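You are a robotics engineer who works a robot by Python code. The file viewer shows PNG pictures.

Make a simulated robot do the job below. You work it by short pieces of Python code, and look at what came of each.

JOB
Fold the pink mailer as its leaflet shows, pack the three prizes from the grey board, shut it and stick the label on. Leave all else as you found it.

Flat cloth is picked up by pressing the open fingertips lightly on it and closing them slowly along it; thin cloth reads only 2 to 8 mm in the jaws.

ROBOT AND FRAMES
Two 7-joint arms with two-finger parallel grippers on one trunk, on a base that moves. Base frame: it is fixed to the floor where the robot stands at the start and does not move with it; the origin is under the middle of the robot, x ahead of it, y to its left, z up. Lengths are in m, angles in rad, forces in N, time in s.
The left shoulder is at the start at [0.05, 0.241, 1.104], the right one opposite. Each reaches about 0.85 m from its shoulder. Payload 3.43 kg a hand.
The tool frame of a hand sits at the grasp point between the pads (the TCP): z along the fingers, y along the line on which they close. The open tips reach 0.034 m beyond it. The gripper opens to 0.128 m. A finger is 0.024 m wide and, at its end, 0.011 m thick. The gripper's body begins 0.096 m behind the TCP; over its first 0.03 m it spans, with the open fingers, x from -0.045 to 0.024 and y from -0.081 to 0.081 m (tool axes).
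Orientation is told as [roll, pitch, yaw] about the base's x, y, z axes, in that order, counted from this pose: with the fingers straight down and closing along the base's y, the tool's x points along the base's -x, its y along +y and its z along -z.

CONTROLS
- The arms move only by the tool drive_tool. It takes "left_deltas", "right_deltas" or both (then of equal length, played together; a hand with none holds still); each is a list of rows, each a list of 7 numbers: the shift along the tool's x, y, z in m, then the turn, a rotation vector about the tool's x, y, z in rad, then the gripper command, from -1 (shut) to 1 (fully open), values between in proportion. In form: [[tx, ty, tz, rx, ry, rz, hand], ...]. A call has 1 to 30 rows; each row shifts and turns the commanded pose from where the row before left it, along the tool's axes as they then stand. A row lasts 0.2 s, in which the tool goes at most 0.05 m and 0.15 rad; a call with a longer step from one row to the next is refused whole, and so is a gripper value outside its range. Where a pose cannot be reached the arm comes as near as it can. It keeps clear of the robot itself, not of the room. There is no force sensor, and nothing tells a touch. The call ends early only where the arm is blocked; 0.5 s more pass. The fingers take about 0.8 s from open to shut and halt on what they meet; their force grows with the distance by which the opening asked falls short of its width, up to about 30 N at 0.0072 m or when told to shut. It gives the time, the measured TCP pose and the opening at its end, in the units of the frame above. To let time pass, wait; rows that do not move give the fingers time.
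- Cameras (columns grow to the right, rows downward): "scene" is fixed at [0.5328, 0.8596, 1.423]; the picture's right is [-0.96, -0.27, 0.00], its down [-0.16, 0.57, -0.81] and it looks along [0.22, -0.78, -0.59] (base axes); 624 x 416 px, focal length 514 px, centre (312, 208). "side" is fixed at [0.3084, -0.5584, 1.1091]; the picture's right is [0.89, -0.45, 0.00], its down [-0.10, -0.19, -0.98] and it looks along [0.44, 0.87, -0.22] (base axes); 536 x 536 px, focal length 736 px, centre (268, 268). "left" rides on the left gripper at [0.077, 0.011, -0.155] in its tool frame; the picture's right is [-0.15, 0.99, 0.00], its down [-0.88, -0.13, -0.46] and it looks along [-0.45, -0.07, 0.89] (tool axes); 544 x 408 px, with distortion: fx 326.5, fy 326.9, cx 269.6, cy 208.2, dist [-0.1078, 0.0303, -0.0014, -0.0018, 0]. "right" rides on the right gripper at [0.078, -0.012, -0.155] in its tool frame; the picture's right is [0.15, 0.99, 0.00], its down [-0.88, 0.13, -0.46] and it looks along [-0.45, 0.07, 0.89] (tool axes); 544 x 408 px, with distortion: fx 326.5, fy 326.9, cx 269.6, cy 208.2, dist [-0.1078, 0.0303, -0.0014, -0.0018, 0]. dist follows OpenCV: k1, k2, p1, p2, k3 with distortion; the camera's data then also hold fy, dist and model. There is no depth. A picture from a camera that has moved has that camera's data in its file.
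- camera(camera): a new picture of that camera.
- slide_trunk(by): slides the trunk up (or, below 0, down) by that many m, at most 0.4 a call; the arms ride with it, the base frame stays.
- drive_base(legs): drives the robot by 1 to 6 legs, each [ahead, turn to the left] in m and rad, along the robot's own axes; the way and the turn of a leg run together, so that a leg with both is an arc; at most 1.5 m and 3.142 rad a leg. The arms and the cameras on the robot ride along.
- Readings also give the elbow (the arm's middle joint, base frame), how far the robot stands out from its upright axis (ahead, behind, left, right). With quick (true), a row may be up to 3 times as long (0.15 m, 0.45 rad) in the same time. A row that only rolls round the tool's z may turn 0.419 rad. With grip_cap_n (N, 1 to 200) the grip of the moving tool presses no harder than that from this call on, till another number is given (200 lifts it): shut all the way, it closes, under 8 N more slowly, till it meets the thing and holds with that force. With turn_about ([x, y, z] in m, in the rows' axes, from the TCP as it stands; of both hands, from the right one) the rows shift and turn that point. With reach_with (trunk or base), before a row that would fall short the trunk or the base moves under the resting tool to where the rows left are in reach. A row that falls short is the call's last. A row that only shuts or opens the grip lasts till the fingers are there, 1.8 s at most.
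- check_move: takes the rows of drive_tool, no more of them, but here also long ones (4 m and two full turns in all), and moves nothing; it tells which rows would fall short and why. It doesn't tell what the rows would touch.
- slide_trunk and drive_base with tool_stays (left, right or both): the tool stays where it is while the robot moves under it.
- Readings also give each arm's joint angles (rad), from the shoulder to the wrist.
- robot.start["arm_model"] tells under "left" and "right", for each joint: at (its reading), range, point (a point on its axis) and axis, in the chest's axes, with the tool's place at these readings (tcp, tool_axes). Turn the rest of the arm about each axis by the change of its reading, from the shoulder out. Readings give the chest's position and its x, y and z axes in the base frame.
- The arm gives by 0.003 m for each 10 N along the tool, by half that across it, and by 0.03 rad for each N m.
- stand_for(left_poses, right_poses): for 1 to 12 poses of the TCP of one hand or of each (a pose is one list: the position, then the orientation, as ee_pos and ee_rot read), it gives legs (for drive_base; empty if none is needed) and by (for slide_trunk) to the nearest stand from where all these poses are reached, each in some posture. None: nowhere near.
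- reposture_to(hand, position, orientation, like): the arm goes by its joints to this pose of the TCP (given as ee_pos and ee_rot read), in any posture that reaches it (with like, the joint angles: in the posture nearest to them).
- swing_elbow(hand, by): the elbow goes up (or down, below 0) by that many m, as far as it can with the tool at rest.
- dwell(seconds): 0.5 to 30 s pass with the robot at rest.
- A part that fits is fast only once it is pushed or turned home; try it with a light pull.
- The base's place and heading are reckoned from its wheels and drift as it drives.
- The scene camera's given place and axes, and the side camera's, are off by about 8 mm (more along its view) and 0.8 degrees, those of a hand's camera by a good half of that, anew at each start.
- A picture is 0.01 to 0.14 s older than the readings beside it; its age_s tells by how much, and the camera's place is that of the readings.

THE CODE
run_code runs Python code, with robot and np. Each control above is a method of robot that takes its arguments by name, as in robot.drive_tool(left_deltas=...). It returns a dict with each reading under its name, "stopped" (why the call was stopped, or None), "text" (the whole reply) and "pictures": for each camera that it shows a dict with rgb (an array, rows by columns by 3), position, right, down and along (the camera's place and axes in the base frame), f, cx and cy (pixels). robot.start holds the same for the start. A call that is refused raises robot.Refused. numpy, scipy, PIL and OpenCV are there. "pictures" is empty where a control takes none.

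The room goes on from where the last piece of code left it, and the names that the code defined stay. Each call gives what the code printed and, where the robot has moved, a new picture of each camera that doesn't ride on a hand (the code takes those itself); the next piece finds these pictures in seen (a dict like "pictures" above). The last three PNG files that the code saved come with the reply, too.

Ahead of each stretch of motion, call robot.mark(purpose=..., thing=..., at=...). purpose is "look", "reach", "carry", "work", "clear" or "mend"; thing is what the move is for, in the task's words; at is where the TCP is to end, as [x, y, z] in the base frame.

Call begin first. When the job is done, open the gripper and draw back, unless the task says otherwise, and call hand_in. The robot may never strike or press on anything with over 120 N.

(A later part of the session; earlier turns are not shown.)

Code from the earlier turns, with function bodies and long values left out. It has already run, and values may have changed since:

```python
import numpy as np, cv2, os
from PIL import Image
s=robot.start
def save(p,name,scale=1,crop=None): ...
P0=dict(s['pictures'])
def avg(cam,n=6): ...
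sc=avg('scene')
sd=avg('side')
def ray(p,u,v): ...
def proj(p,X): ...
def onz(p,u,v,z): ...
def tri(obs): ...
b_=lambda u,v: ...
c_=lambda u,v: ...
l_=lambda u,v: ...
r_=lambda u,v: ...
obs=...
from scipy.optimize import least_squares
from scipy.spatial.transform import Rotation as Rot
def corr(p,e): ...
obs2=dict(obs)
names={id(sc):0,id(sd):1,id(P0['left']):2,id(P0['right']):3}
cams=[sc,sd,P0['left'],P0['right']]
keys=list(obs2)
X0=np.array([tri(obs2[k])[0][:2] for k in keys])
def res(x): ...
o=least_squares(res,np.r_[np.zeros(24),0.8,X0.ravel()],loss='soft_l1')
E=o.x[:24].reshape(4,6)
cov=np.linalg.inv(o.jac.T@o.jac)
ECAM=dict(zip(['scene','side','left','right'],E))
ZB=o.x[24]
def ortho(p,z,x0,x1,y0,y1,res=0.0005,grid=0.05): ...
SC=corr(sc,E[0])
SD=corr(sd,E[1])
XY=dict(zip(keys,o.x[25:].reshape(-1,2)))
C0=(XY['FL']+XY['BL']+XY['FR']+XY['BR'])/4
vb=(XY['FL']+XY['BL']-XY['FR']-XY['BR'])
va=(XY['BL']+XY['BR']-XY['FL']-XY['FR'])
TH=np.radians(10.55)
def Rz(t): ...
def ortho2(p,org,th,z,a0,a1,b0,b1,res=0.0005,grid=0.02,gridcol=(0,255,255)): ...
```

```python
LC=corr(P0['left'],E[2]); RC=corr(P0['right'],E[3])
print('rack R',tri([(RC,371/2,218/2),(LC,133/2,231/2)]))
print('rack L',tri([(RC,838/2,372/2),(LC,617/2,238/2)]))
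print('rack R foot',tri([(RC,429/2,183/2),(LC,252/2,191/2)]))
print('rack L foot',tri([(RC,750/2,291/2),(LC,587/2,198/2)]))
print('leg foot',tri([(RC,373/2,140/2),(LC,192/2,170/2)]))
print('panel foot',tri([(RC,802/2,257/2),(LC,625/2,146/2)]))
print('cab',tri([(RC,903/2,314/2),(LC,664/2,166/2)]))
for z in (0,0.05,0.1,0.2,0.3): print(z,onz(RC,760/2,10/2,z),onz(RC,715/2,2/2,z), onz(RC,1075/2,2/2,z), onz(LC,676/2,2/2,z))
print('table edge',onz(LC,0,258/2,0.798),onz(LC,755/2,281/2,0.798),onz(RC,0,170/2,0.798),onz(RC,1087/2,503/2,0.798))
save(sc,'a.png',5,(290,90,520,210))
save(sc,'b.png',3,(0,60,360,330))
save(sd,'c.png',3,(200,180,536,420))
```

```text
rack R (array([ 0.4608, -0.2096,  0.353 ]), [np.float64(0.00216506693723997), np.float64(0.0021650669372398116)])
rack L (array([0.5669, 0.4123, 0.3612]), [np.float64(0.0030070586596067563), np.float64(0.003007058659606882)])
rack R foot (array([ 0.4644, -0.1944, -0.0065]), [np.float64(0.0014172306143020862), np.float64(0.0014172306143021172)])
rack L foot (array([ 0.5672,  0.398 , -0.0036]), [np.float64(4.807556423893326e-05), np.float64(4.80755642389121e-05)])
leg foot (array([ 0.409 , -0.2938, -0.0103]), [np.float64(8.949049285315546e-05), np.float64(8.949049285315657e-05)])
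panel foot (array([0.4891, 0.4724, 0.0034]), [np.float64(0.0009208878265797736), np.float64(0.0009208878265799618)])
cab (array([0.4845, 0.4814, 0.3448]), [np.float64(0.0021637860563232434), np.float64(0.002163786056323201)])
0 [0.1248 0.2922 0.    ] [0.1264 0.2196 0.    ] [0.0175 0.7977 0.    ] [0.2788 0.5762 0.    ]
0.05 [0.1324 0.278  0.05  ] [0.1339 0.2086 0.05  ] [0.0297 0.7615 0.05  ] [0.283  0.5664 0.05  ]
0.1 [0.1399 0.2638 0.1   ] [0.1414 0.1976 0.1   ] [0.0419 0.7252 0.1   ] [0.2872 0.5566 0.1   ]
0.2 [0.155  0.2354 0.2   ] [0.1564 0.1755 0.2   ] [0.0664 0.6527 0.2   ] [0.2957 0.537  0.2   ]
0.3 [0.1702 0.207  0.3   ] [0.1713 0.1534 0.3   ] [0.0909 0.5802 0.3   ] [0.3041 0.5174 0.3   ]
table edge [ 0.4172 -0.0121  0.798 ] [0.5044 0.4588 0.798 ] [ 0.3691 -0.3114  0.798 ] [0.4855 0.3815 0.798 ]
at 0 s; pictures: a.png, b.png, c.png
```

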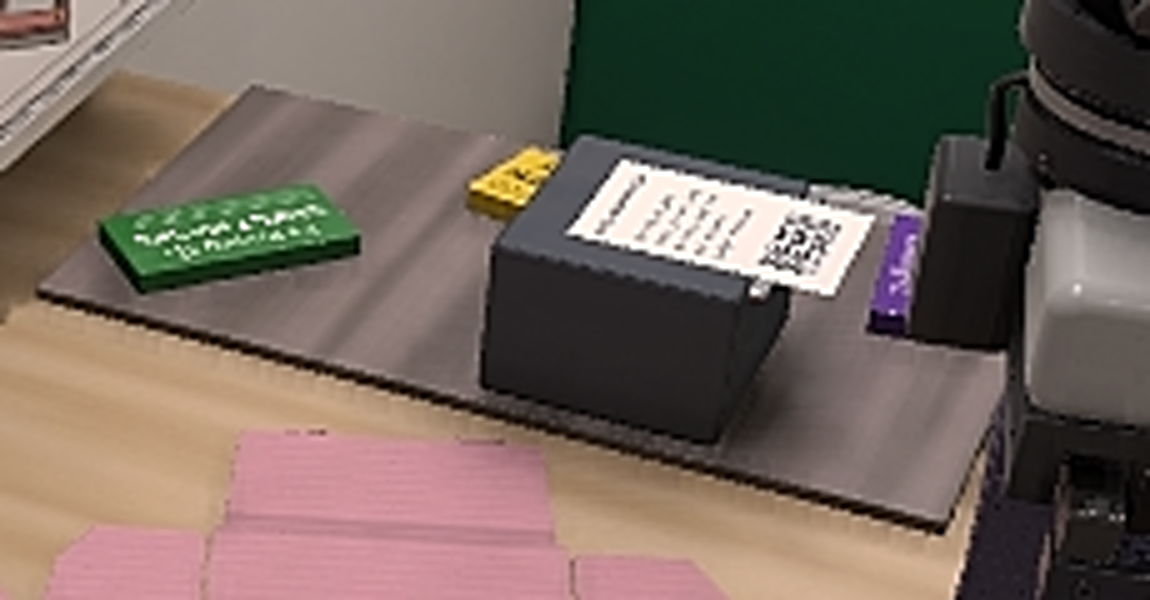

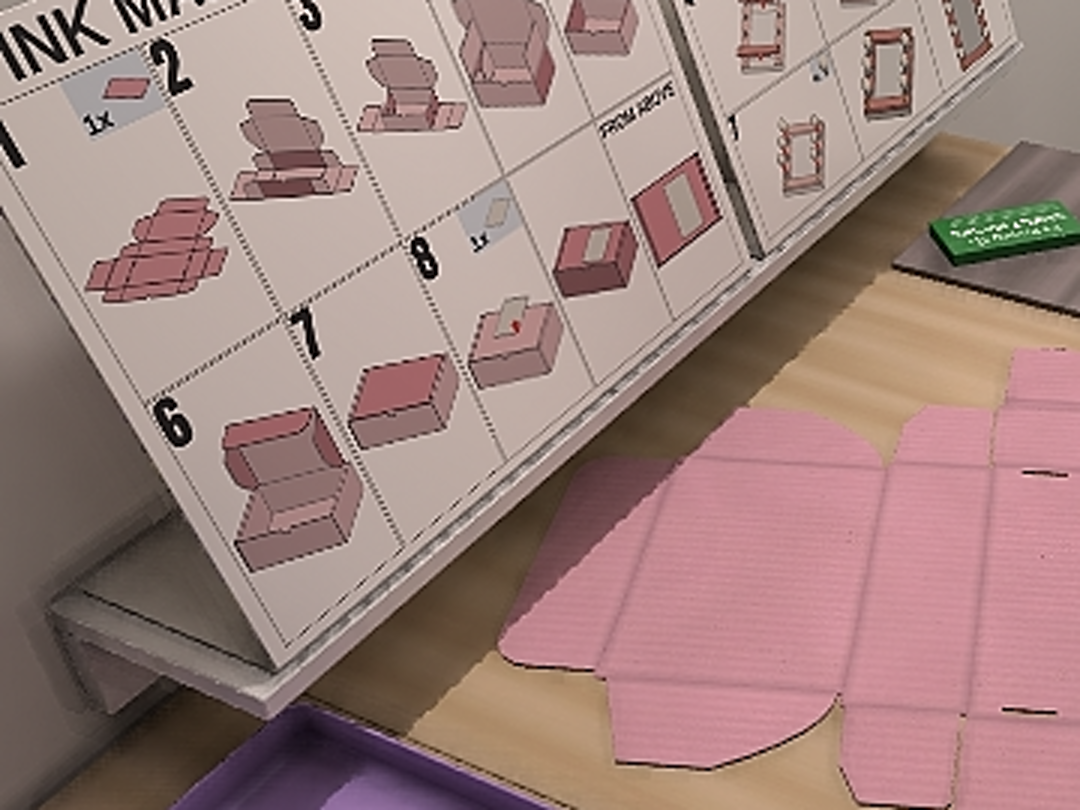

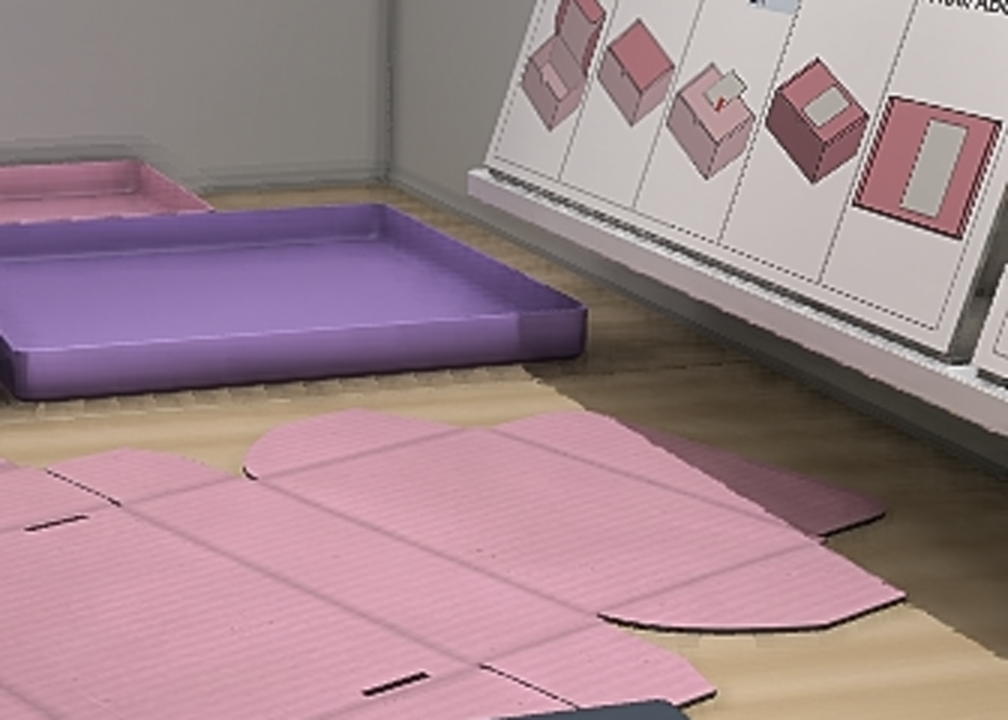

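```python
bb=lambda u,v:(SC,u/3,60+v/3); cc=lambda u,v:(SD,200+u/3,180+v/3); aa=lambda u,v:(SC,290+u/5,90+v/5); c2=lambda u,v:(SD,60+u/3,290+v/3)
print('shelf corner top',tri([bb(268,700),cc(469,173)]))
print('shelf corner bot',tri([bb(266,719),cc(469,194)]))
print('leaflet bl',tri([bb(279,669),cc(484,166)]))
print('leaflet br',tri([bb(752,260),cc(958,362)]))
print('leaflet tl',onz(SD,360+357/6,40+80/6,1.15))
print('label c1',tri([aa(568,235),c2(1030,408)]))
print('label c2',tri([aa(622,159),c2(1186,556)]))
print('label c3',tri([aa(835,295),c2(570,467),(RC,284/2,518/2)]))
print('label c4',tri([aa(876,211),c2(668,637)]))
print('disp top back-left',tri([aa(494,245),c2(1085,370)]))
print('disp top back-right',tri([aa(582,136),c2(1352,592)]))
print('disp top front-left',tri([aa(742,290),c2(688,415)]))
print('disp bot', onz(*aa(481,386),0.806),onz(*aa(715,443),0.806))
print('board', [onz(*aa(*q),0.806) for q in [(37,291),(248,85),(940,523)]], onz(RC,400/2,353/2,0.806))
print('green',[onz(*aa(*q),0.822) for q in [(100,215),(318,183),(358,233),(140,272)]], [onz(*aa(*q),0.806) for q in [(100,240),(358,254),(142,294)]])
print('yellow',[onz(*aa(*q),0.822) for q in [(470,186),(532,148),(520,202)]])
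print('purple',[onz(RC,u/2,v/2,0.822) for u,v in [(129,314),(134,396),(0,290),(0,373)]])
print('tray',onz(*cc(20,398),0.798),onz(*cc(585,358),0.798),tri([bb(303,703),cc(585,307)]))
```

```text
shelf corner top (array([0.9759, 0.4556, 0.8966]), [np.float64(7.324278653621856e-05), np.float64(7.324278653635005e-05)])
shelf corner bot (array([0.9783, 0.4579, 0.8847]), [np.float64(0.0006553067053571825), np.float64(0.0006553067053569525)])
leaflet bl (array([0.9771, 0.4421, 0.903 ]), [np.float64(0.0005119353994189149), np.float64(0.0005119353994187877)])
leaflet br (array([0.9052, 0.0191, 0.903 ]), [np.float64(0.002007892617688774), np.float64(0.002007892617688837)])
leaflet tl [ 0.6561 -0.1062  1.15  ]
label c1 (array([ 0.619 , -0.1525,  0.8816]), [np.float64(0.0004323767876131905), np.float64(0.0004323767876131036)])
label c2 (array([ 0.6044, -0.2283,  0.8825]), [np.float64(0.0007117593225036919), np.float64(0.0007117593225038063)])
label c3 (array([ 0.5044, -0.131 ,  0.8821]), [np.float64(0.0008476436391768552), np.float64(0.00020079300369243576), np.float64(0.0007526551126030921)])
label c4 (array([ 0.4903, -0.2087,  0.883 ]), [np.float64(0.0007029766235900277), np.float64(0.0007029766235901901)])
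disp top back-left (array([ 0.6485, -0.1369,  0.8799]), [np.float64(9.135122600965397e-06), np.float64(9.135122600903447e-06)])
disp top back-right (array([ 0.6264, -0.2529,  0.8801]), [np.float64(0.00032507812355507326), np.float64(0.0003250781235550842)])
disp top front-left (array([ 0.5413, -0.1209,  0.8833]), [np.float64(0.00028459113982006525), np.float64(0.0002845911398202053)])
disp bot [ 0.6484 -0.1404  0.806 ] [ 0.5421 -0.1223  0.806 ]
board [array([ 0.8671, -0.1662,  0.806 ]), array([ 0.8239, -0.4154,  0.806 ]), array([ 0.4457, -0.0866,  0.806 ])] [ 0.4408 -0.09    0.806 ]
green [array([ 0.8513, -0.2194,  0.822 ]), array([ 0.7559, -0.2823,  0.822 ]), array([ 0.726 , -0.2368,  0.822 ]), array([ 0.8171, -0.1703,  0.822 ])] [array([ 0.8524, -0.2232,  0.806 ]), array([ 0.7268, -0.245 ,  0.806 ]), array([ 0.818 , -0.1775,  0.806 ])]
yellow [array([ 0.6822, -0.3005,  0.822 ]), array([ 0.6588, -0.3509,  0.822 ]), array([ 0.6556, -0.2906,  0.822 ])]
purple [array([ 0.4318, -0.234 ,  0.822 ]), array([ 0.4811, -0.2377,  0.822 ]), array([ 0.4274, -0.3055,  0.822 ]), array([ 0.4779, -0.317 ,  0.822 ])]
tray [0.7112 0.4685 0.798 ] [1.0195 0.4017 0.798 ] (array([1.0156, 0.3989, 0.8276]), [np.float64(0.0006253866627398845), np.float64(0.0006253866627399319)])
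at 0 s; pictures: none, as the robot has not moved
```

```python
save(sd,'a.png',7,(0,210,110,370))
save(sc,'b.png',4,(440,0,624,310))
ll=avg('left',4); rr=avg('right',4)
Image.fromarray(np.hstack([cv2.resize(ll['rgb'][140:300,90:230],None,fx=5,fy=5,interpolation=2),cv2.resize(ll['rgb'][140:300,360:500],None,fx=5,fy=5,interpolation=2)])).save('c.png')
```

```text
at 0 s; pictures: a.png, b.png, c.png
```

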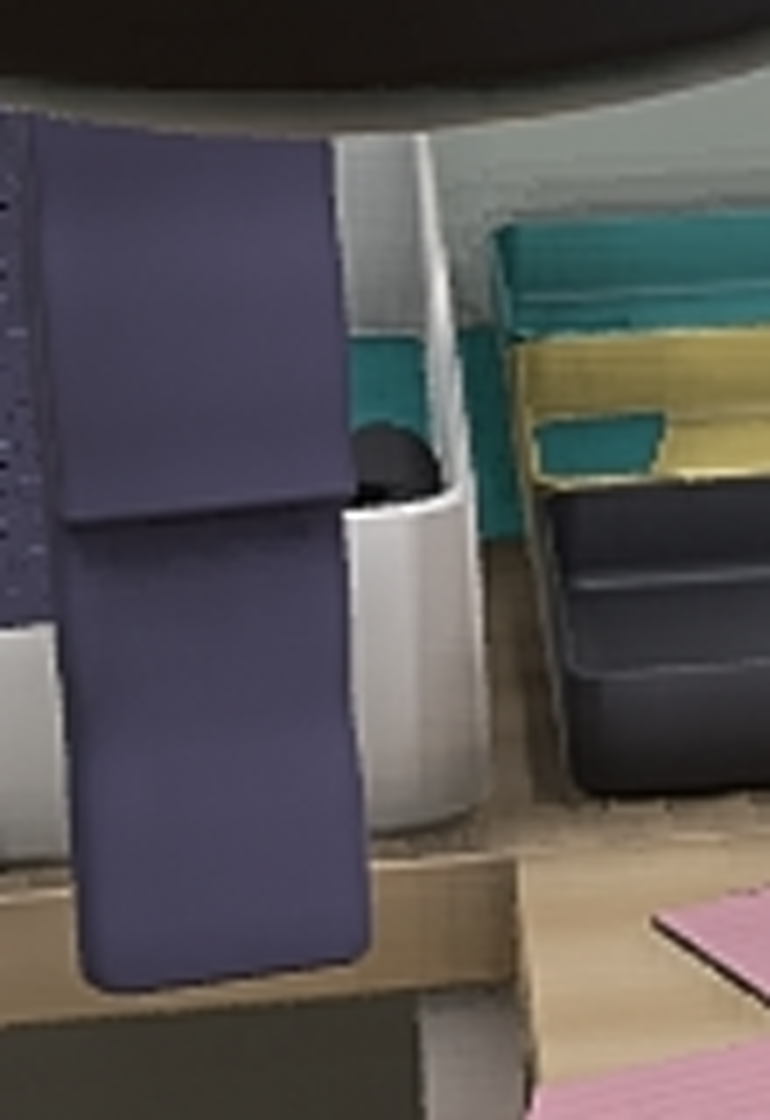

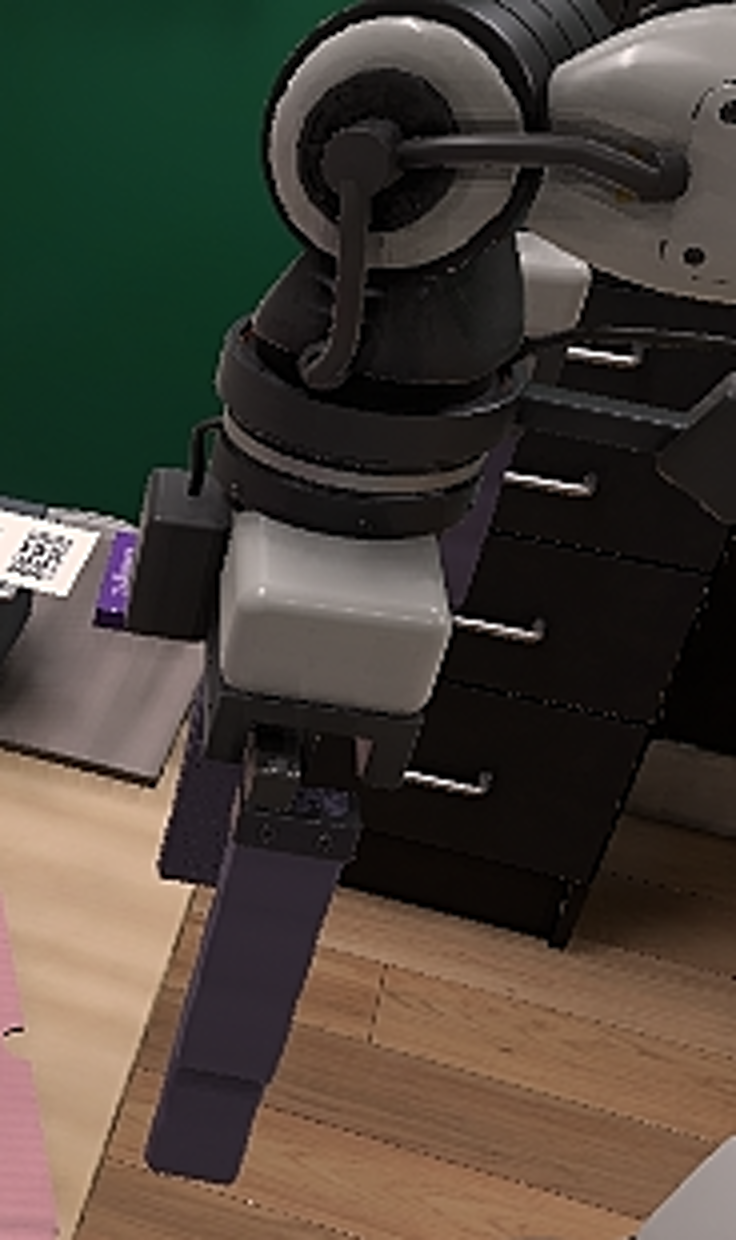

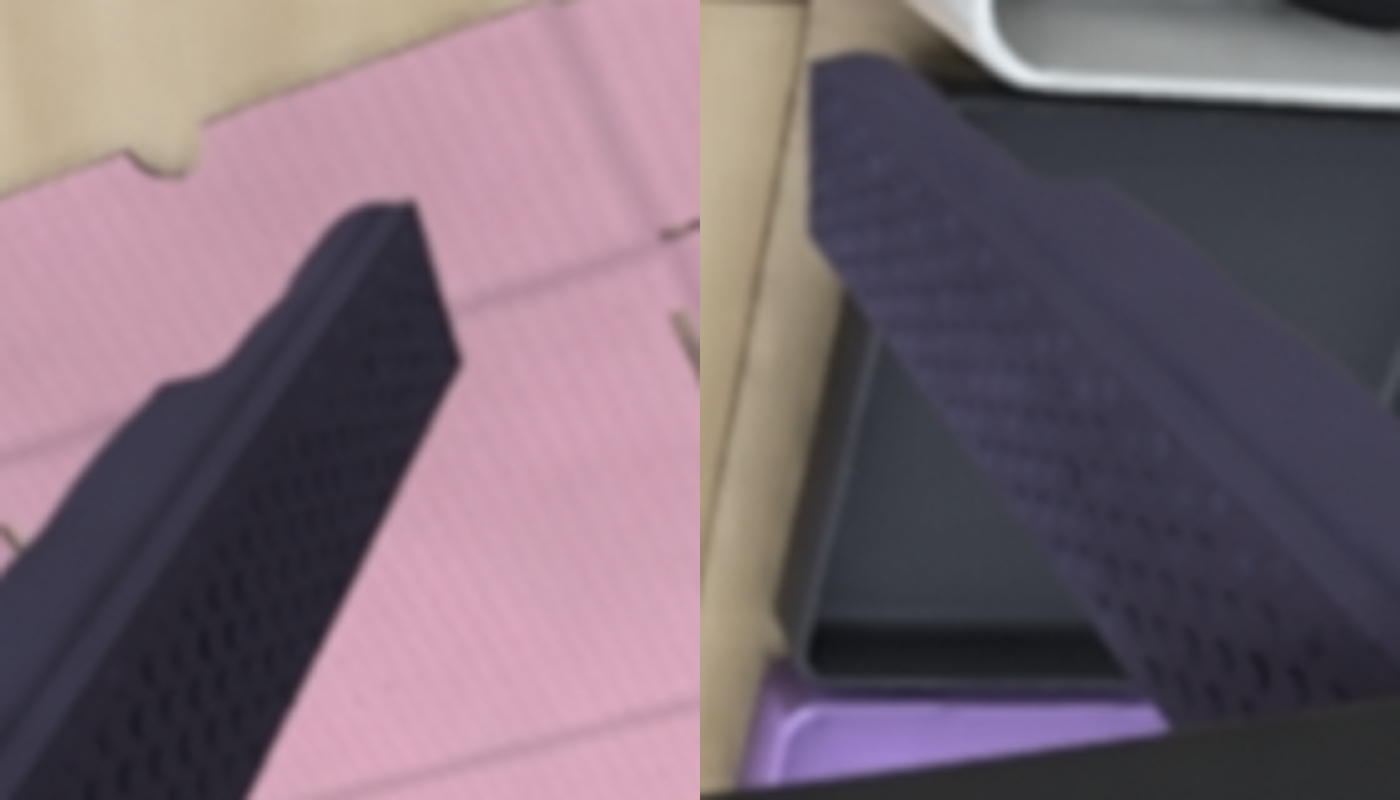

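```python
R0=np.diag([-1.,1,-1])
def R_of(rpy): return Rot.from_euler('xyz',rpy).as_matrix()@R0
def rpy_of(R): return Rot.from_matrix(R@R0.T).as_euler('xyz')
AM=s['arm_model']
def fk(h,q,chest=np.array([0,0,1.1043]),yaw=0,allp=False):
    m=AM[h]; R=np.eye(3); t=np.zeros(3); pts=[]; axs=[]
    for i in range(7):
        p=R@np.array(m['point'][i])+t; a=R@np.array(m['axis'][i]); a/=np.linalg.norm(a)
        pts.append(p); axs.append(a)
        Q=Rot.from_rotvec(a*(q[i]-m['at'][i])).as_matrix()
        R=Q@R; t=Q@(t-p)+p
    W=Rz(yaw)
    P=W@(R@np.array(m['tcp'])+t)+chest; Rt=W@R@np.array(m['tool_axes']).T
    if allp: return P,Rt,np.array(pts)@W.T+chest,np.array(axs)@W.T
    return P,Rt
def ik(h,P,R,q0,chest=np.array([0,0,1.1043]),yaw=0,it=60,w=0.05):
    rg=np.array(AM[h]['range']); q=np.array(q0,float); mid=rg.mean(1); half=(rg[:,1]-rg[:,0])/2
    for k in range(it):
        p,Rt,pts,axs=fk(h,q,chest,yaw,True)
        e=np.r_[P-p,0.3*Rot.from_matrix(R@Rt.T).as_rotvec()]
        J=np.vstack([np.cross(axs,p-pts).T,0.3*axs.T])
        Ji=J.T@np.linalg.inv(J@J.T+1e-4*np.eye(6))
        g=-((q-mid)/half)**5*w*3
        dq=Ji@e+(np.eye(7)-Ji@J)@g*(k<it-8)
        n=np.abs(dq).max()
        if n>0.3: dq*=0.3/n
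        q=np.clip(q+dq,rg[:,0],rg[:,1])
    p,Rt,pts,axs=fk(h,q,chest,yaw,True)
    err=np.linalg.norm(np.r_[P-p,0.3*Rot.from_matrix(R@Rt.T).as_rotvec()])
    return q,err,np.min(np.minimum(q-rg[:,0],rg[:,1]-q)),pts[3]
TT=np.radians(-9.7)
def T2W(u,v,z=0): return Rz(TT)@np.array([u,v,z])
def W2T(p): return Rz(-TT)@np.array(p)
print('seam',W2T(onz(LC,760/2,281/2,0.798)),W2T(onz(LC,703/2,600/2,0.798)))
print('edge',[W2T(onz(LC,u/2,v/2,0.798)) for u,v in [(0,262),(250,263),(600,272),(755,281)]])
print('edge',[W2T(onz(RC,u/2,v/2,0.798)) for u,v in [(0,173),(400,279),(720,393),(1087,505)]])
print('edge sc',[W2T(onz(SC,150+u/4,150+v/4,0.798)) for u,v in [(1320,385),(1225,675),(1112,1000)]])
print('edge sd',[W2T(onz(SD,60+u/3,290+v/3,0.798)) for u,v in [(45,130),(115,735)]])
print('bin',W2T(tri([(LC,845/2,310/2),(SD,62,281)])[0]),W2T(onz(LC,838/2,300/2,0.87)),W2T(onz(LC,888/2,2/2,0.87)))
print('board',[W2T(onz(*aa(*q),0.798)) for q in [(37,298),(940,534)]], W2T(onz(RC,401/2,354/2,0.806)))
print(W2T([*C0,0]))
```

```text
seam [0.4197 0.5403 0.798 ] [0.6799 0.5417 0.798 ]
edge [array([0.4158, 0.0575, 0.798 ]), array([0.416 , 0.2247, 0.798 ]), array([0.4177, 0.4403, 0.798 ]), array([0.4199, 0.5372, 0.798 ])]
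edge [array([ 0.4179, -0.2448,  0.798 ]), array([ 0.411 , -0.0248,  0.798 ]), array([0.4195, 0.1701, 0.798 ]), array([0.4157, 0.459 , 0.798 ])]
edge sc [array([0.4175, 0.1458, 0.798 ]), array([0.4163, 0.3405, 0.798 ]), array([0.4172, 0.5008, 0.798 ])]
edge sd [array([0.4217, 0.5329, 0.798 ]), array([0.4161, 0.0119, 0.798 ])]
bin [0.4116 0.563  0.8691] [0.409  0.5581 0.87  ] [0.2732 0.5531 0.87  ]
board [array([ 0.8862, -0.0241,  0.798 ]), array([ 0.4532, -0.0144,  0.798 ])] [ 0.4501 -0.0138  0.806 ]
[0.5964 0.2635 0.    ]
at 0 s; pictures: none, as the robot has not moved
```

```python
TIP=0.034
class Fr:
    def __init__(s,c,th): s.c=np.array(c,float); s.th=th; s.R=Rz(th)
    def p(s,a,b,z): return s.c+s.R@np.array([a,b,z])/1000
    def inv(s,P): return (np.array(P)-s.c)@s.R*1000
    def ori(s,d,y=(0,1,0)):
        z=np.array(d,float); z/=np.linalg.norm(z); y=np.array(y,float); y=y-z*(y@z); y/=np.linalg.norm(y)
        return s.R@np.c_[np.cross(y,z),y,z]
    def tip(s,a,b,z,d,y=(0,1,0)):
        R=s.ori(d,y); return (s.p(a,b,z)-TIP*R[:,2],R)
def dv(tilt,az=0):
    "finger direction: tilt from straight down (deg), pointing toward azimuth az (0=+a, 90=+b)"
    t,a=np.radians([tilt,az]); return np.array([np.sin(t)*np.cos(a),np.sin(t)*np.sin(a),-np.cos(t)])
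def yv(az): a=np.radians(az); return np.array([-np.sin(a),np.cos(a),0])
B0=Fr([*C0,ZB],TH)
B1=Fr(T2W(0.4535,0.264,ZB),TT)
tests={'left':[('pull0',B0.tip(-53,0,0,dv(20))),('pull1',B1.tip(-53,0,0,dv(20))),('hold35',B1.tip(15,20,0,dv(35))),('hold0',B1.tip(10,20,0,dv(0))),
 ('earF',B1.tip(-90,160,25,dv(35,-70),yv(-70))),('earB',B1.tip(90,160,25,dv(45,-80),yv(-80))),('wing',B1.tip(-45,185,-25,dv(45))),('wing2',B1.tip(0,110,20,dv(0))),('flap',B1.tip(100,150,150,dv(60,-70),yv(-70))),('tuck',B1.tip(90,0,270,dv(45)))],
'right':[('lid0',B1.tip(215,-120,25,dv(45,60),yv(60))),('lid1',B1.tip(25,-100,135,dv(50,75),yv(75))),('front0',B1.tip(-120,-60,-25,dv(45,35),yv(35))),('front1',B1.tip(-60,-60,45,dv(30,50),yv(50))),
 ('earF',B1.tip(-90,-160,25,dv(35,70),yv(70))),('earB',B1.tip(90,-160,25,dv(45,80),yv(80))),('hold',B1.tip(0,-20,0,dv(25,60),yv(60))),('wing',B1.tip(-45,-185,-25,dv(45,10),yv(10))),('wing2',B1.tip(0,-110,20,dv(0))),
 ('green',Fr([0.79,-0.23,0.81],0).tip(0,0,0,dv(35))),('purple',Fr([0.455,-0.28,0.81],0).tip(0,0,0,dv(0))),('yellow',Fr([0.655,-0.32,0.81],0).tip(0,0,0,dv(0))),('label',Fr([0.52,-0.174,0.882],TT).tip(0,0,0,dv(90),(0,0,1)))]}
for cz in (1.104,1.2):
  print('chest',cz)
  for h in tests:
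    q=np.array(AM[h]['at'])
    for n,(P,R) in tests[h]:
        q2,e,m,el=ik(h,P,R,q,np.array([0,0,cz]))
        if e<0.003: q=q2
        print(h,n,'err %.3f marg %.2f'%(e,m),np.round(q2,2),np.round(el,2))
```

```text
chest 1.104
left pull0 err 0.097 marg 0.00 [-1.15  2.57  0.94  1.62  1.49 -0.99  1.4 ] [0.3 0.4 1.2]
left pull1 err 0.000 marg 0.13 [-0.96  2.43  0.66  2.23  1.25 -0.82  1.38] [0.26 0.43 1.23]
left hold35 err 0.000 marg 0.13 [-1.02  2.42  0.6   2.18  0.76 -0.74  1.67] [0.26 0.44 1.21]
left hold0 err 0.019 marg 0.00 [-1.15  2.57  0.87  1.58  1.95 -1.11  0.66] [0.3 0.4 1.2]
left earF err 0.000 marg 0.46 [-0.62  2.11 -0.01  1.64 -0.29  0.91  1.32] [0.16 0.51 1.22]
left earB err 0.226 marg 0.00 [-1.15  2.57  0.25  0.43  0.4   1.59  1.04] [0.3  0.41 1.19]
left wing err 0.000 marg 0.35 [-0.48  1.78 -0.16  2.16  0.29 -0.43  1.41] [0.1  0.55 1.15]
left wing2 err 0.073 marg 0.00 [-0.83  2.57  0.15  1.6  -0.47  0.75  3.  ] [0.26 0.41 1.27]
left flap err 0.104 marg 0.00 [-1.15  2.51  0.29  0.53  0.55  1.63  1.22] [0.29 0.42 1.19]
left tuck err 0.000 marg 0.16 [-0.67  2.4   0.98  1.94  1.52 -0.95  1.05] [0.21 0.44 1.29]
right lid0 err 0.064 marg 0.00 [ 1.44  0.33 -1.64  1.15 -1.59  0.63 -3.  ] [ 0.35 -0.32  1.06]
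right lid1 err 0.000 marg 0.17 [ 1.68  0.57 -1.68  1.9  -1.74  0.64 -2.83] [ 0.32 -0.39  1.13]
right front0 err 0.000 marg 0.19 [ 1.57 -0.21 -2.04  2.   -2.55  1.44 -1.1 ] [ 0.35 -0.16  1.09]
right front1 err 0.000 marg 0.47 [ 1.74  0.06 -1.8   1.87 -1.98  1.1  -1.89] [ 0.36 -0.24  1.15]
right earF err 0.000 marg 0.25 [ 1.61  0.55 -1.83  2.26 -2.16  0.92 -2.27] [ 0.32 -0.39  1.11]
right earB err 0.151 marg 0.00 [ 1.26  0.62 -1.41  1.6  -1.57  0.8  -3.  ] [ 0.3  -0.4   1.03]
right hold err 0.000 marg 0.37 [ 1.58 -0.03 -1.78  1.43 -1.8   1.01 -2.47] [ 0.36 -0.21  1.1 ]
right wing err 0.000 marg 0.34 [ 1.7  -0.06 -2.16  2.12 -2.4   1.54 -0.75] [ 0.36 -0.2   1.13]
right wing2 err 0.000 marg 0.33 [ 1.64 -0.07 -1.73  1.18 -1.44  1.45 -1.73] [ 0.36 -0.2   1.12]
right green err 0.000 marg 0.34 [ 1.49  0.31 -1.7   0.66 -1.77  0.85 -2.66] [ 0.35 -0.32  1.08]
right purple err 0.000 marg 0.52 [ 1.6   0.98 -1.68  1.81 -1.58  1.48 -2.31] [ 0.24 -0.49  1.11]
right yellow err 0.041 marg 0.00 [ 1.53  0.26 -1.57  0.26 -1.57  1.53 -3.  ] [ 0.35 -0.3   1.09]
right label err 0.052 marg 0.00 [ 1.75  0.04 -2.57  2.17 -2.86  2.01  1.22] [ 0.36 -0.24  1.14]
chest 1.2
left pull0 err 0.182 marg 0.00 [-1.15  2.57  0.77  1.6   1.35 -0.78  1.58] [0.3 0.4 1.3]
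left pull1 err 0.022 marg 0.00 [-1.15  2.57  0.53  2.12  0.88 -0.67  1.71] [0.3  0.4  1.29]
left hold35 err 0.060 marg 0.00 [-1.15  2.57  0.45  2.04  0.35 -0.69  2.12] [0.3  0.4  1.29]
left hold0 err 0.108 marg 0.00 [-1.15  2.57  0.69  1.54  1.95 -0.85  0.66] [0.3  0.4  1.29]
left earF err 0.000 marg 0.00 [-1.15  1.94  0.48  1.53  2.61 -0.84 -1.77] [0.17 0.53 1.23]
left earB err 0.304 marg 0.00 [-1.15  2.4   0.81  0.67  2.86 -1.34 -2.06] [0.27 0.44 1.28]
left wing err 0.028 marg 0.00 [-1.15  2.23  0.02  1.96  2.5   0.65 -0.49] [0.23 0.49 1.26]
left wing2 err 0.026 marg 0.00 [-1.15  2.57  0.55  1.49  2.08 -0.84  0.39] [0.3  0.4  1.29]
left flap err 0.234 marg 0.00 [-1.15  2.26  1.02  0.75  2.86 -1.38 -1.88] [0.25 0.47 1.28]
left tuck err 0.170 marg 0.00 [-0.42  2.57  0.1   2.11  2.86  0.18  0.12] [0.17 0.41 1.43]
right lid0 err 0.110 marg 0.00 [ 1.26  0.26 -1.64  0.98 -1.58  0.5  -3.  ] [ 0.34 -0.3   1.11]
right lid1 err 0.000 marg 0.46 [ 1.7   0.49 -2.03  1.86 -2.05  0.33 -2.54] [ 0.33 -0.37  1.23]
right front0 err 0.000 marg 0.06 [ 1.29 -0.21 -2.2   1.81 -2.8   1.39 -1.11] [ 0.33 -0.16  1.11]
right front1 err 0.000 marg 0.45 [ 1.49  0.05 -1.89  1.79 -2.25  1.07 -1.86] [ 0.36 -0.24  1.17]
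right earF err 0.000 marg 0.37 [ 1.31  0.54 -1.87  2.14 -2.46  0.88 -2.3 ] [ 0.31 -0.38  1.12]
right earB err 0.196 marg 0.00 [ 1.12  0.56 -1.49  1.46 -1.57  0.64 -3.  ] [ 0.3  -0.39  1.08]
right hold err 0.000 marg 0.34 [ 1.4  -0.07 -1.87  1.31 -1.95  0.89 -2.46] [ 0.35 -0.2   1.14]
right wing err 0.000 marg 0.21 [ 1.4  -0.07 -2.28  1.91 -2.65  1.53 -0.77] [ 0.35 -0.21  1.14]
right wing2 err 0.000 marg 0.31 [ 1.42 -0.09 -1.73  1.11 -1.64  1.37 -1.75] [ 0.35 -0.19  1.15]
right green err 0.000 marg 0.13 [ 1.3   0.13 -1.64  0.3  -1.72  0.69 -2.87] [ 0.35 -0.26  1.12]
right purple err 0.000 marg 0.68 [ 1.36  0.94 -1.68  1.74 -1.74  1.32 -2.32] [ 0.24 -0.48  1.16]
right yellow err 0.076 marg 0.00 [ 1.37  0.14 -1.54  0.03 -1.57  1.37 -3.  ] [ 0.35 -0.27  1.14]
right label err 0.077 marg 0.00 [ 1.47 -0.01 -2.57  1.89 -2.86  2.01  1.28] [ 0.36 -0.23  1.15]
at 0 s; pictures: none, as the robot has not moved
```

```python
import time
def skew(a): return np.array([[0,-a[2],a[1]],[a[2],0,-a[0]],[-a[1],a[0],0]])
MM={}
for h in AM:
    m=AM[h]; ax=np.array(m['axis']); ax/=np.linalg.norm(ax,axis=1)[:,None]
    u,_,vt=np.linalg.svd(np.array(m['tool_axes']).T)
    MM[h]=dict(ax=ax,pt=np.array(m['point']),K=[skew(a) for a in ax],K2=[skew(a)@skew(a) for a in ax],at=np.array(m['at']),tcp=np.array(m['tcp']),T=u@vt,rg=np.array(m['range']))
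I3=np.eye(3)
def fkb(h,Q):
    m=MM[h]; n=len(Q); R=np.tile(I3,(n,1,1)); t=np.zeros((n,3)); pts=np.zeros((n,7,3)); axs=np.zeros((n,7,3))
    D=Q-m['at']
    for i in range(7):
        pts[:,i]=R@m['pt'][i]+t; axs[:,i]=R@m['ax'][i]
        Qi=I3+np.sin(D[:,i])[:,None,None]*m['K'][i]+(1-np.cos(D[:,i]))[:,None,None]*m['K2'][i]
        R=R@Qi; t=pts[:,i]-R@m['pt'][i]
    return R@m['tcp']+t,R@m['T'],pts,axs
def ikb(h,P,R,Q,it=50,w=0.15):
    rg=MM[h]['rg']; Q=np.array(Q,float); mid=rg.mean(1); half=(rg[:,1]-rg[:,0])/2
    for k in range(it+1):
        p,Rt,pts,axs=fkb(h,Q)
        e=np.c_[P-p,0.3*Rot.from_matrix(R@Rt.transpose(0,2,1)).as_rotvec()]
        if k==it: break
        J=np.concatenate([np.cross(axs,p[:,None]-pts),0.3*axs],2).transpose(0,2,1)
        for rep in range(2):
            Ji=J.transpose(0,2,1)@np.linalg.inv(J@J.transpose(0,2,1)+1e-4*np.eye(6))
            g=-((Q-mid)/half)**5*w*(k<it-8)
            dq=(Ji@e[...,None])[...,0]+((np.eye(7)-Ji@J)@g[...,None])[...,0]
            sat=((Q<=rg[:,0]+1e-6)&(dq<0))|((Q>=rg[:,1]-1e-6)&(dq>0))
            if not sat.any(): break
            J=J*(~sat)[:,None,:]
        n=np.abs(dq).max(1,keepdims=True); dq*=np.minimum(1,0.4/(n+1e-9))
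        Q=np.clip(Q+dq,rg[:,0],rg[:,1])
    return Q,np.linalg.norm(e,axis=1),np.minimum(Q-rg[:,0],rg[:,1]-Q).min(1),pts[:,3]
rng=np.random.default_rng(0)
def best(h,P,R,base=(0,0,0),cz=1.104,n=40,seed=None,show=1):
    W=Rz(base[2]); c=np.array([base[0],base[1],cz])
    rg=MM[h]['rg']; Q=rng.uniform(rg[:,0],rg[:,1],(n,7)) if seed is None else np.array([seed])
    Q,e,m,el=ikb(h,W.T@(P-c),W.T@R,Q)
    sc_=np.where(e<0.002,m,-e); o=np.argsort(-sc_)[:show]
    return [(Q[i],e[i],m[i],W@el[i]+c) for i in o]
t0=time.time()
for h in tests:
    for n,(P,R) in tests[h]:
        for q2,e,m,el in best(h,P,R): print(h,n,'err %.3f marg %.2f'%(e,m),np.round(q2,2),np.round(el,2))
print(time.time()-t0)
```

```text
left pull0 err 0.000 marg 0.74 [ 1.63  0.52 -1.81  1.59  1.27 -1.26  1.33] [0.33 0.38 1.12]
left pull1 err 0.000 marg 0.28 [ 1.29  0.97 -1.44  2.23 -2.07  1.42 -2.04] [0.23 0.49 1.05]
left hold35 err 0.000 marg 0.34 [ 1.05  1.   -1.28  2.18 -2.4   1.27 -2.1 ] [0.21 0.49 1.02]
left hold0 err 0.000 marg 0.58 [ 1.65  0.68 -1.78  1.58 -1.51  1.4  -2.42] [0.3  0.42 1.12]
left earF err 0.000 marg 0.79 [ 1.48  1.45 -1.65  1.64 -0.99  1.22  1.78] [0.11 0.55 1.1 ]
left earB err 0.015 marg 0.00 [1.43 0.44 1.93 0.03 1.98 1.78 1.13] [0.32 0.39 1.06]
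left wing err 0.000 marg 0.35 [ 1.    1.59 -1.52  2.16  0.57 -0.52  0.98] [0.06 0.55 1.1 ]
left wing2 err 0.000 marg 0.55 [ 1.67  0.86 -1.76  1.55  1.64 -1.46  0.51] [0.27 0.46 1.12]
left flap err 0.000 marg 0.34 [ 1.54  0.72 -1.61  0.4  -0.49  1.67  1.46] [0.3  0.43 1.1 ]
left tuck err 0.000 marg 0.58 [ 1.82  0.83 -1.35  1.94 -1.9   1.43 -2.19] [0.27 0.46 1.16]
right lid0 err 0.000 marg 0.73 [ 1.49  0.33 -1.73  1.15  1.63 -0.58 -0.08] [ 0.35 -0.32  1.08]
right lid1 err 0.000 marg 0.61 [ 1.24  0.52 -1.17  1.9   1.23 -1.02  0.18] [ 0.32 -0.38  1.02]
right front0 err 0.000 marg 0.35 [ 1.11 -0.05 -1.78  2.    0.3  -1.66  1.6 ] [ 0.32 -0.21  0.96]
right front1 err 0.000 marg 0.50 [ 1.44  0.09 -1.54  1.87  0.99 -1.38  1.09] [ 0.36 -0.25  1.06]
right earF err 0.000 marg 0.25 [ 1.46  0.57 -1.68  2.26 -2.17  1.03 -2.36] [ 0.32 -0.39  1.07]
right earB err 0.000 marg 0.91 [ 1.32  0.62 -1.5   1.6   1.63 -0.75 -0.37] [ 0.31 -0.41  1.04]
right hold err 0.000 marg 0.39 [ 1.35 -0.01 -1.5   1.43  1.11 -1.24  0.58] [ 0.35 -0.22  1.04]
right wing err 0.000 marg 0.36 [ 1.66 -0.04 -2.13  2.12 -2.42  1.57 -0.78] [ 0.36 -0.21  1.12]
right wing2 err 0.000 marg 0.34 [ 1.51 -0.06 -1.53  1.19  1.49 -1.59  1.41] [ 0.36 -0.2   1.09]
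right green err 0.000 marg 0.63 [ 1.27  0.26 -0.99  0.66  0.8  -1.05  0.35] [ 0.34 -0.3   1.02]
right purple err 0.000 marg 0.50 [ 1.56  0.98 -1.63  1.81  1.55 -1.5   0.83] [ 0.24 -0.49  1.1 ]
right yellow err 0.000 marg 0.20 [ 1.42  0.18 -0.42  0.23  0.44 -1.64 -0.08] [ 0.36 -0.29  1.08]
right label err 0.000 marg 0.35 [-0.27  0.01 -0.42  2.16 -1.17 -0.63  2.54] [-0.02 -0.24  0.8 ]
0.8019089698791504
at 0 s; pictures: none, as the robot has not moved
```

```python
from scipy.spatial.transform import Slerp
def meas(r,h): return np.array(r[h+'_ee_pos']),R_of(r[h+'_ee_rot'])
LAST=s
CMD={h:meas(s,h) for h in ('left','right')}
GW={'left':0.128,'right':0.128}
def gcmd(w): return float(np.clip(2*w/0.128-1,-1,1))
def rows_of(h,seq,start=None):
    P,R=start or CMD[h]; out=[]
    for P2,R2,w in seq:
        out.append([*(R.T@(P2-P)),*Rot.from_matrix(R.T@R2).as_rotvec(),gcmd(w)]); P,R=P2,R2
    return [[float(x) for x in r] for r in out]
def chk(h,poses):
    return robot.check_move(**{h+'_deltas':rows_of(h,[(P,R,0.128) for P,R in poses])})['text']
W0=Fr([0,0,0],0)
print(chk('right',[W0.tip(x,0,800,dv(0)) for x in (370,320,280,250,220,190,160)]))
print(chk('right',[W0.tip(x,60,780,dv(40,20),yv(20)) for x in (500,450,420,390,360,330,300,270)]))
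print(chk('right',[W0.tip(x,160,780,dv(35,35),yv(35)) for x in (500,450,420,390,360,330,300,270)]))
```

```text
right hand would fall short: row 5, 6, 7 (row 5: the arm would meet the robot's body; short by 0.004 m and 0.0 rad; no clear posture reaches the last pose from here; it does with the base -0.1 m ahead and 0.0 to the left; it does with the tool turned by [0.0, 0.524, 0.0] rad about the base axes; with reach_with the robot looks for a place from which the rows are in reach)
right hand would fall short: row 6, 7, 8 (row 6: the arm would meet the robot's body; short by 0.006 m and 0.0 rad; no clear posture reaches the last pose from here; it does with the base -0.1 m ahead and 0.0 to the left; it does with the tool turned by [0.14, 0.436, 0.244] rad about the base axes; with reach_with the robot looks for a place from which the rows are in reach)
right hand would fall short: row 8 (row 8: the arm would meet the robot's body; short by 0.031 m and 0.0 rad; no clear posture reaches the last pose from here; it does with the base -0.1 m ahead and 0.0 to the left; it does with the tool turned by [0.017, 0.244, 0.105] rad about the base axes; with reach_with the robot looks for a place from which the rows are in reach)
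at 0 s; pictures: scene, side
```

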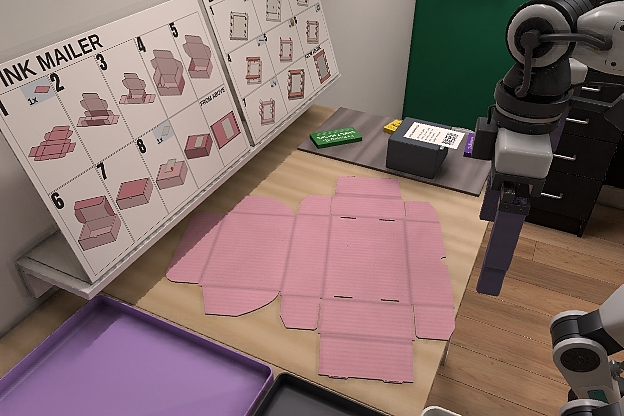

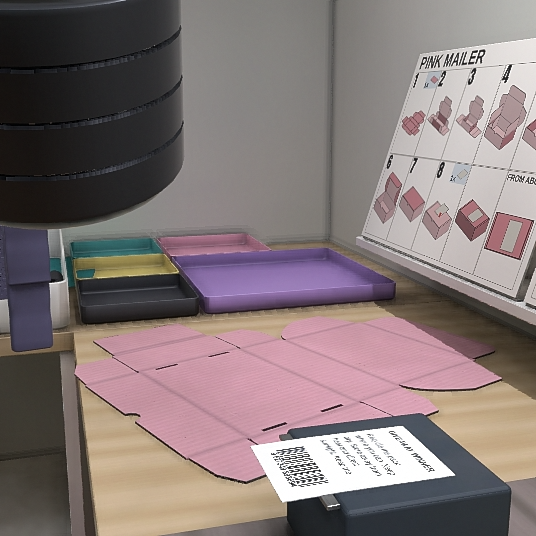

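```python
def rep(r,hs=('left','right')):
    global LAST; LAST=r
    if r.get('stopped'): print('STOPPED',r['stopped'])
    for h in hs:
        P,R=meas(r,h); Pc,Rc=CMD[h]
        print(h,'t',r['time_s'],'err mm',np.round((P-Pc)*1000,1),'rot',np.round(Rot.from_matrix(R@Rc.T).as_rotvec(),3),'open',r[h+'_opening'],'q',np.round(r[h+'_joint angles'],2))
    print('chest',r['chest position'])
def jpath(h,q0,q1,n=11):
    Q=np.linspace(q0,q1,n); p,Rt,pts,axs=fkb(h,Q); c=np.array(LAST['chest position'])
    for i in range(n): print(np.round(p[i]+TIP*Rt[i][:,2]+c,3),'wrist',np.round(pts[i,5]+c,3),'elbow',np.round(pts[i,3]+c,3))
P,R=B0.tip(-52,0,80,dv(20))
q,e,m,el=best('left',P,R,seed=[1.63,0.52,-1.81,1.59,1.27,-1.26,1.33])[0]
print(q,e,m); jpath('left',MM['left']['at'],q)
qL=q
```

```text
[ 1.6952  0.5396 -1.6485  1.5961  1.3452 -1.4427  1.2598] 2.836309420641778e-16 0.5644233013968636
[0.457 0.331 1.   ] wrist [0.457 0.331 1.27 ] elbow [0.184 0.455 1.286]
[0.443 0.427 1.006] wrist [0.42  0.43  1.275] elbow [0.127 0.494 1.268]
[0.42  0.49  0.983] wrist [0.383 0.506 1.25 ] elbow [0.084 0.524 1.229]
[0.405 0.514 0.937] wrist [0.361 0.552 1.2  ] elbow [0.062 0.543 1.177]
[0.409 0.499 0.884] wrist [0.364 0.563 1.142] elbow [0.064 0.551 1.121]
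[0.431 0.452 0.839] wrist [0.391 0.537 1.092] elbow [0.091 0.548 1.072]
[0.463 0.383 0.813] wrist [0.431 0.48  1.063] elbow [0.136 0.533 1.04 ]
[0.497 0.308 0.808] wrist [0.471 0.4   1.06 ] elbow [0.192 0.507 1.03 ]
[0.526 0.238 0.819] wrist [0.497 0.308 1.078] elbow [0.248 0.473 1.045]
[0.553 0.184 0.843] wrist [0.503 0.215 1.107] elbow [0.295 0.431 1.082]
[0.581 0.15  0.881] wrist [0.49  0.133 1.134] elbow [0.324 0.384 1.137]
at 0 s; pictures: none, as the robot has not moved
```

```python
def repost(h,P,R,like):
    r=robot.reposture_to(hand=h,position=[float(x) for x in P],orientation=[float(x) for x in rpy_of(R)],like=[float(x) for x in like])
    CMD[h]=(P,R); rep(r); return r
def hcam(h,n=3): return corr(avg(h,n),ECAM[h])
P,R=B0.tip(-65,0,140,dv(20))
q,e,m,el=best('left',P,R,seed=qL)[0]; print(q,e,m)
robot.mark(purpose='reach',thing='pink mailer',at=B0.tip(-52,0,0,dv(20))[0].tolist())
r=repost('left',P,R,q)
L1raw=avg('left',3); L1=corr(L1raw,ECAM['left']); save(L1,'a.png',2)
Image.fromarray(ortho2(L1,C0,TH,ZB,-0.2,0.4,-0.3,0.3,0.0005)).save('b.png')
```

```text
[ 1.8387  0.5407 -1.6532  1.6143  1.4704 -1.5078  1.2563] 3.4988304333355187e-16 0.4993214137117088
left t 5.0 err mm [-0.4 -0.1 -0.5] rot [-0.001  0.002  0.005] open 0.1281 q [ 1.8   0.55 -1.6   1.62  1.44 -1.54  1.26]
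right t 5.0 err mm [ 0.  -0.1 -0.1] rot [0. 0. 0.] open 0.1282 q [ 1.6   0.26 -1.2   1.81 -1.44  1.93 -1.56]
chest [0.0001, -0.0011, 1.105]
at 5 s; pictures: scene, side, a.png, b.png
```

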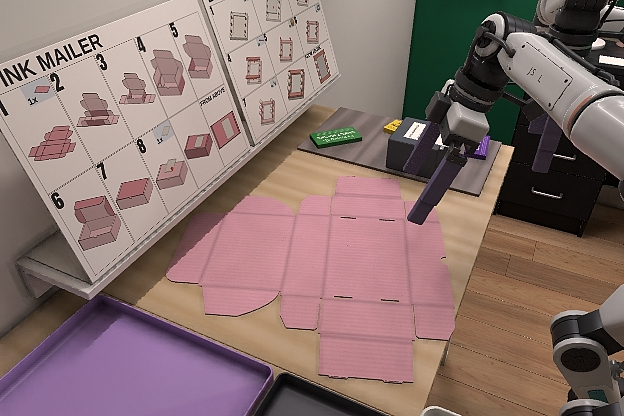

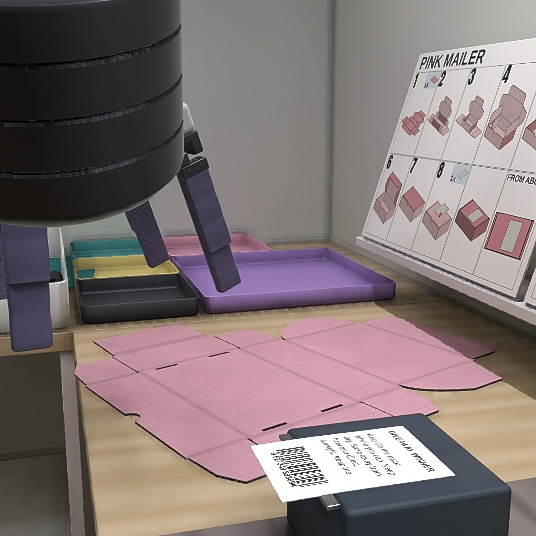

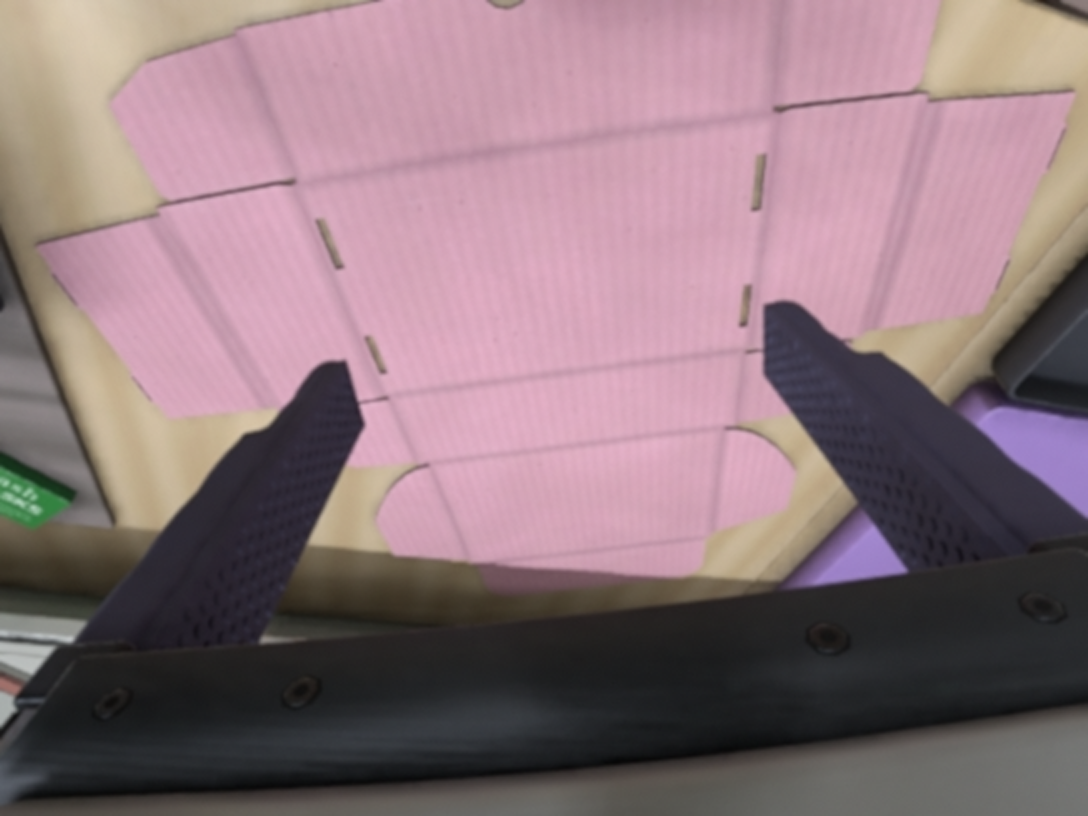

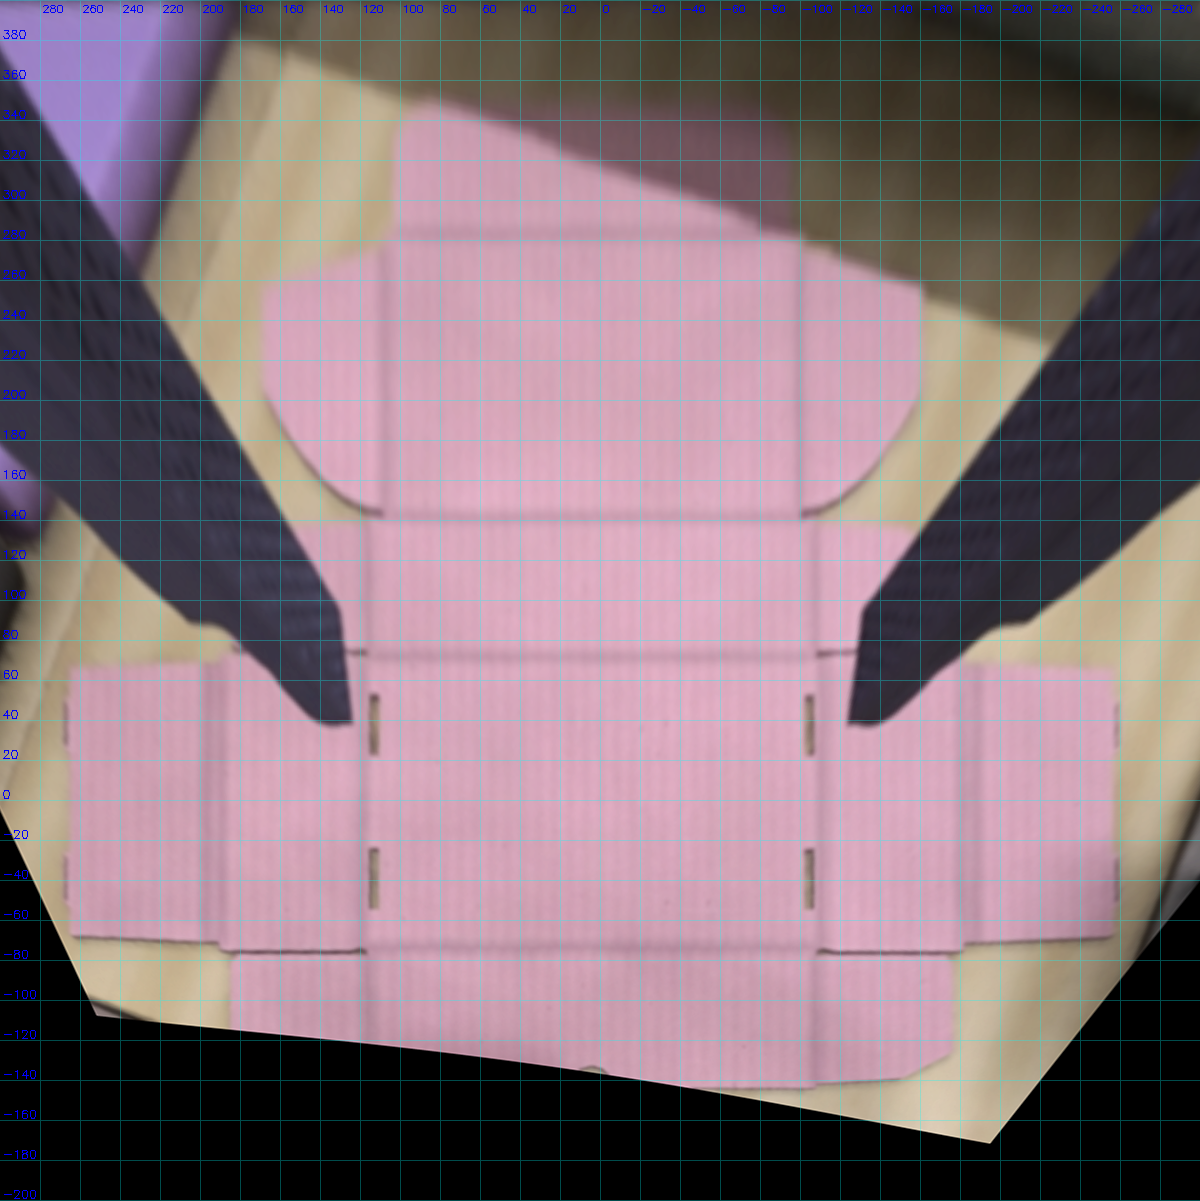

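```python
sc1=avg('scene',4); sd1=avg('side',4); LAST1=dict(LAST)
def tipcorners(P,R,w,hw=0.011):
    return np.array([P+R@np.array([sx*hw,sy*w/2,TIP]) for sy in (-1,1) for sx in (1,-1)])
def overlay(p,pts,crop,scale,lines=None,col=(0,255,0)):
    im=cv2.resize(p['rgb'][crop[1]:crop[3],crop[0]:crop[2]],None,fx=scale,fy=scale,interpolation=cv2.INTER_CUBIC).copy()
    if pts is not None:
        for u,v in (proj(p,pts)-crop[:2])*scale: cv2.circle(im,(int(round(u)),int(round(v))),2,col,-1)
    for ln in lines or []:
        uv=(proj(p,np.array(ln))-crop[:2])*scale
        cv2.polylines(im,[np.round(uv).astype(np.int32)],False,col,1,cv2.LINE_AA)
    return im
def show(name,*ims):
    H=max(i.shape[0] for i in ims)
    Image.fromarray(np.hstack([np.pad(i,((0,H-i.shape[0]),(0,4),(0,0))) for i in ims])).save(name)
tl=tipcorners(*meas(LAST,'left'),0.128); tr=tipcorners(*meas(LAST,'right'),0.128); tl0=tipcorners(*meas(s,'left'),0.128)
def bright(p,g=0.6):
    q=dict(p); q['rgb']=(255*(p['rgb']/255.)**g).astype(np.uint8); return q
show('a.png',overlay(bright(corr(sc1,E[0])),np.r_[tl,tr],(395,140,575,240),7))
show('b.png',overlay(bright(corr(sd1,E[1])),np.r_[tl,tr],(130,220,260,310),8),overlay(bright(corr(sd1,E[1])),np.r_[tl,tr],(0,290,60,360),8))
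show('c.png',overlay(bright(SC),tl0,(465,190,525,305),8))
```

```text
at 5 s; pictures: a.png, b.png, c.png
```

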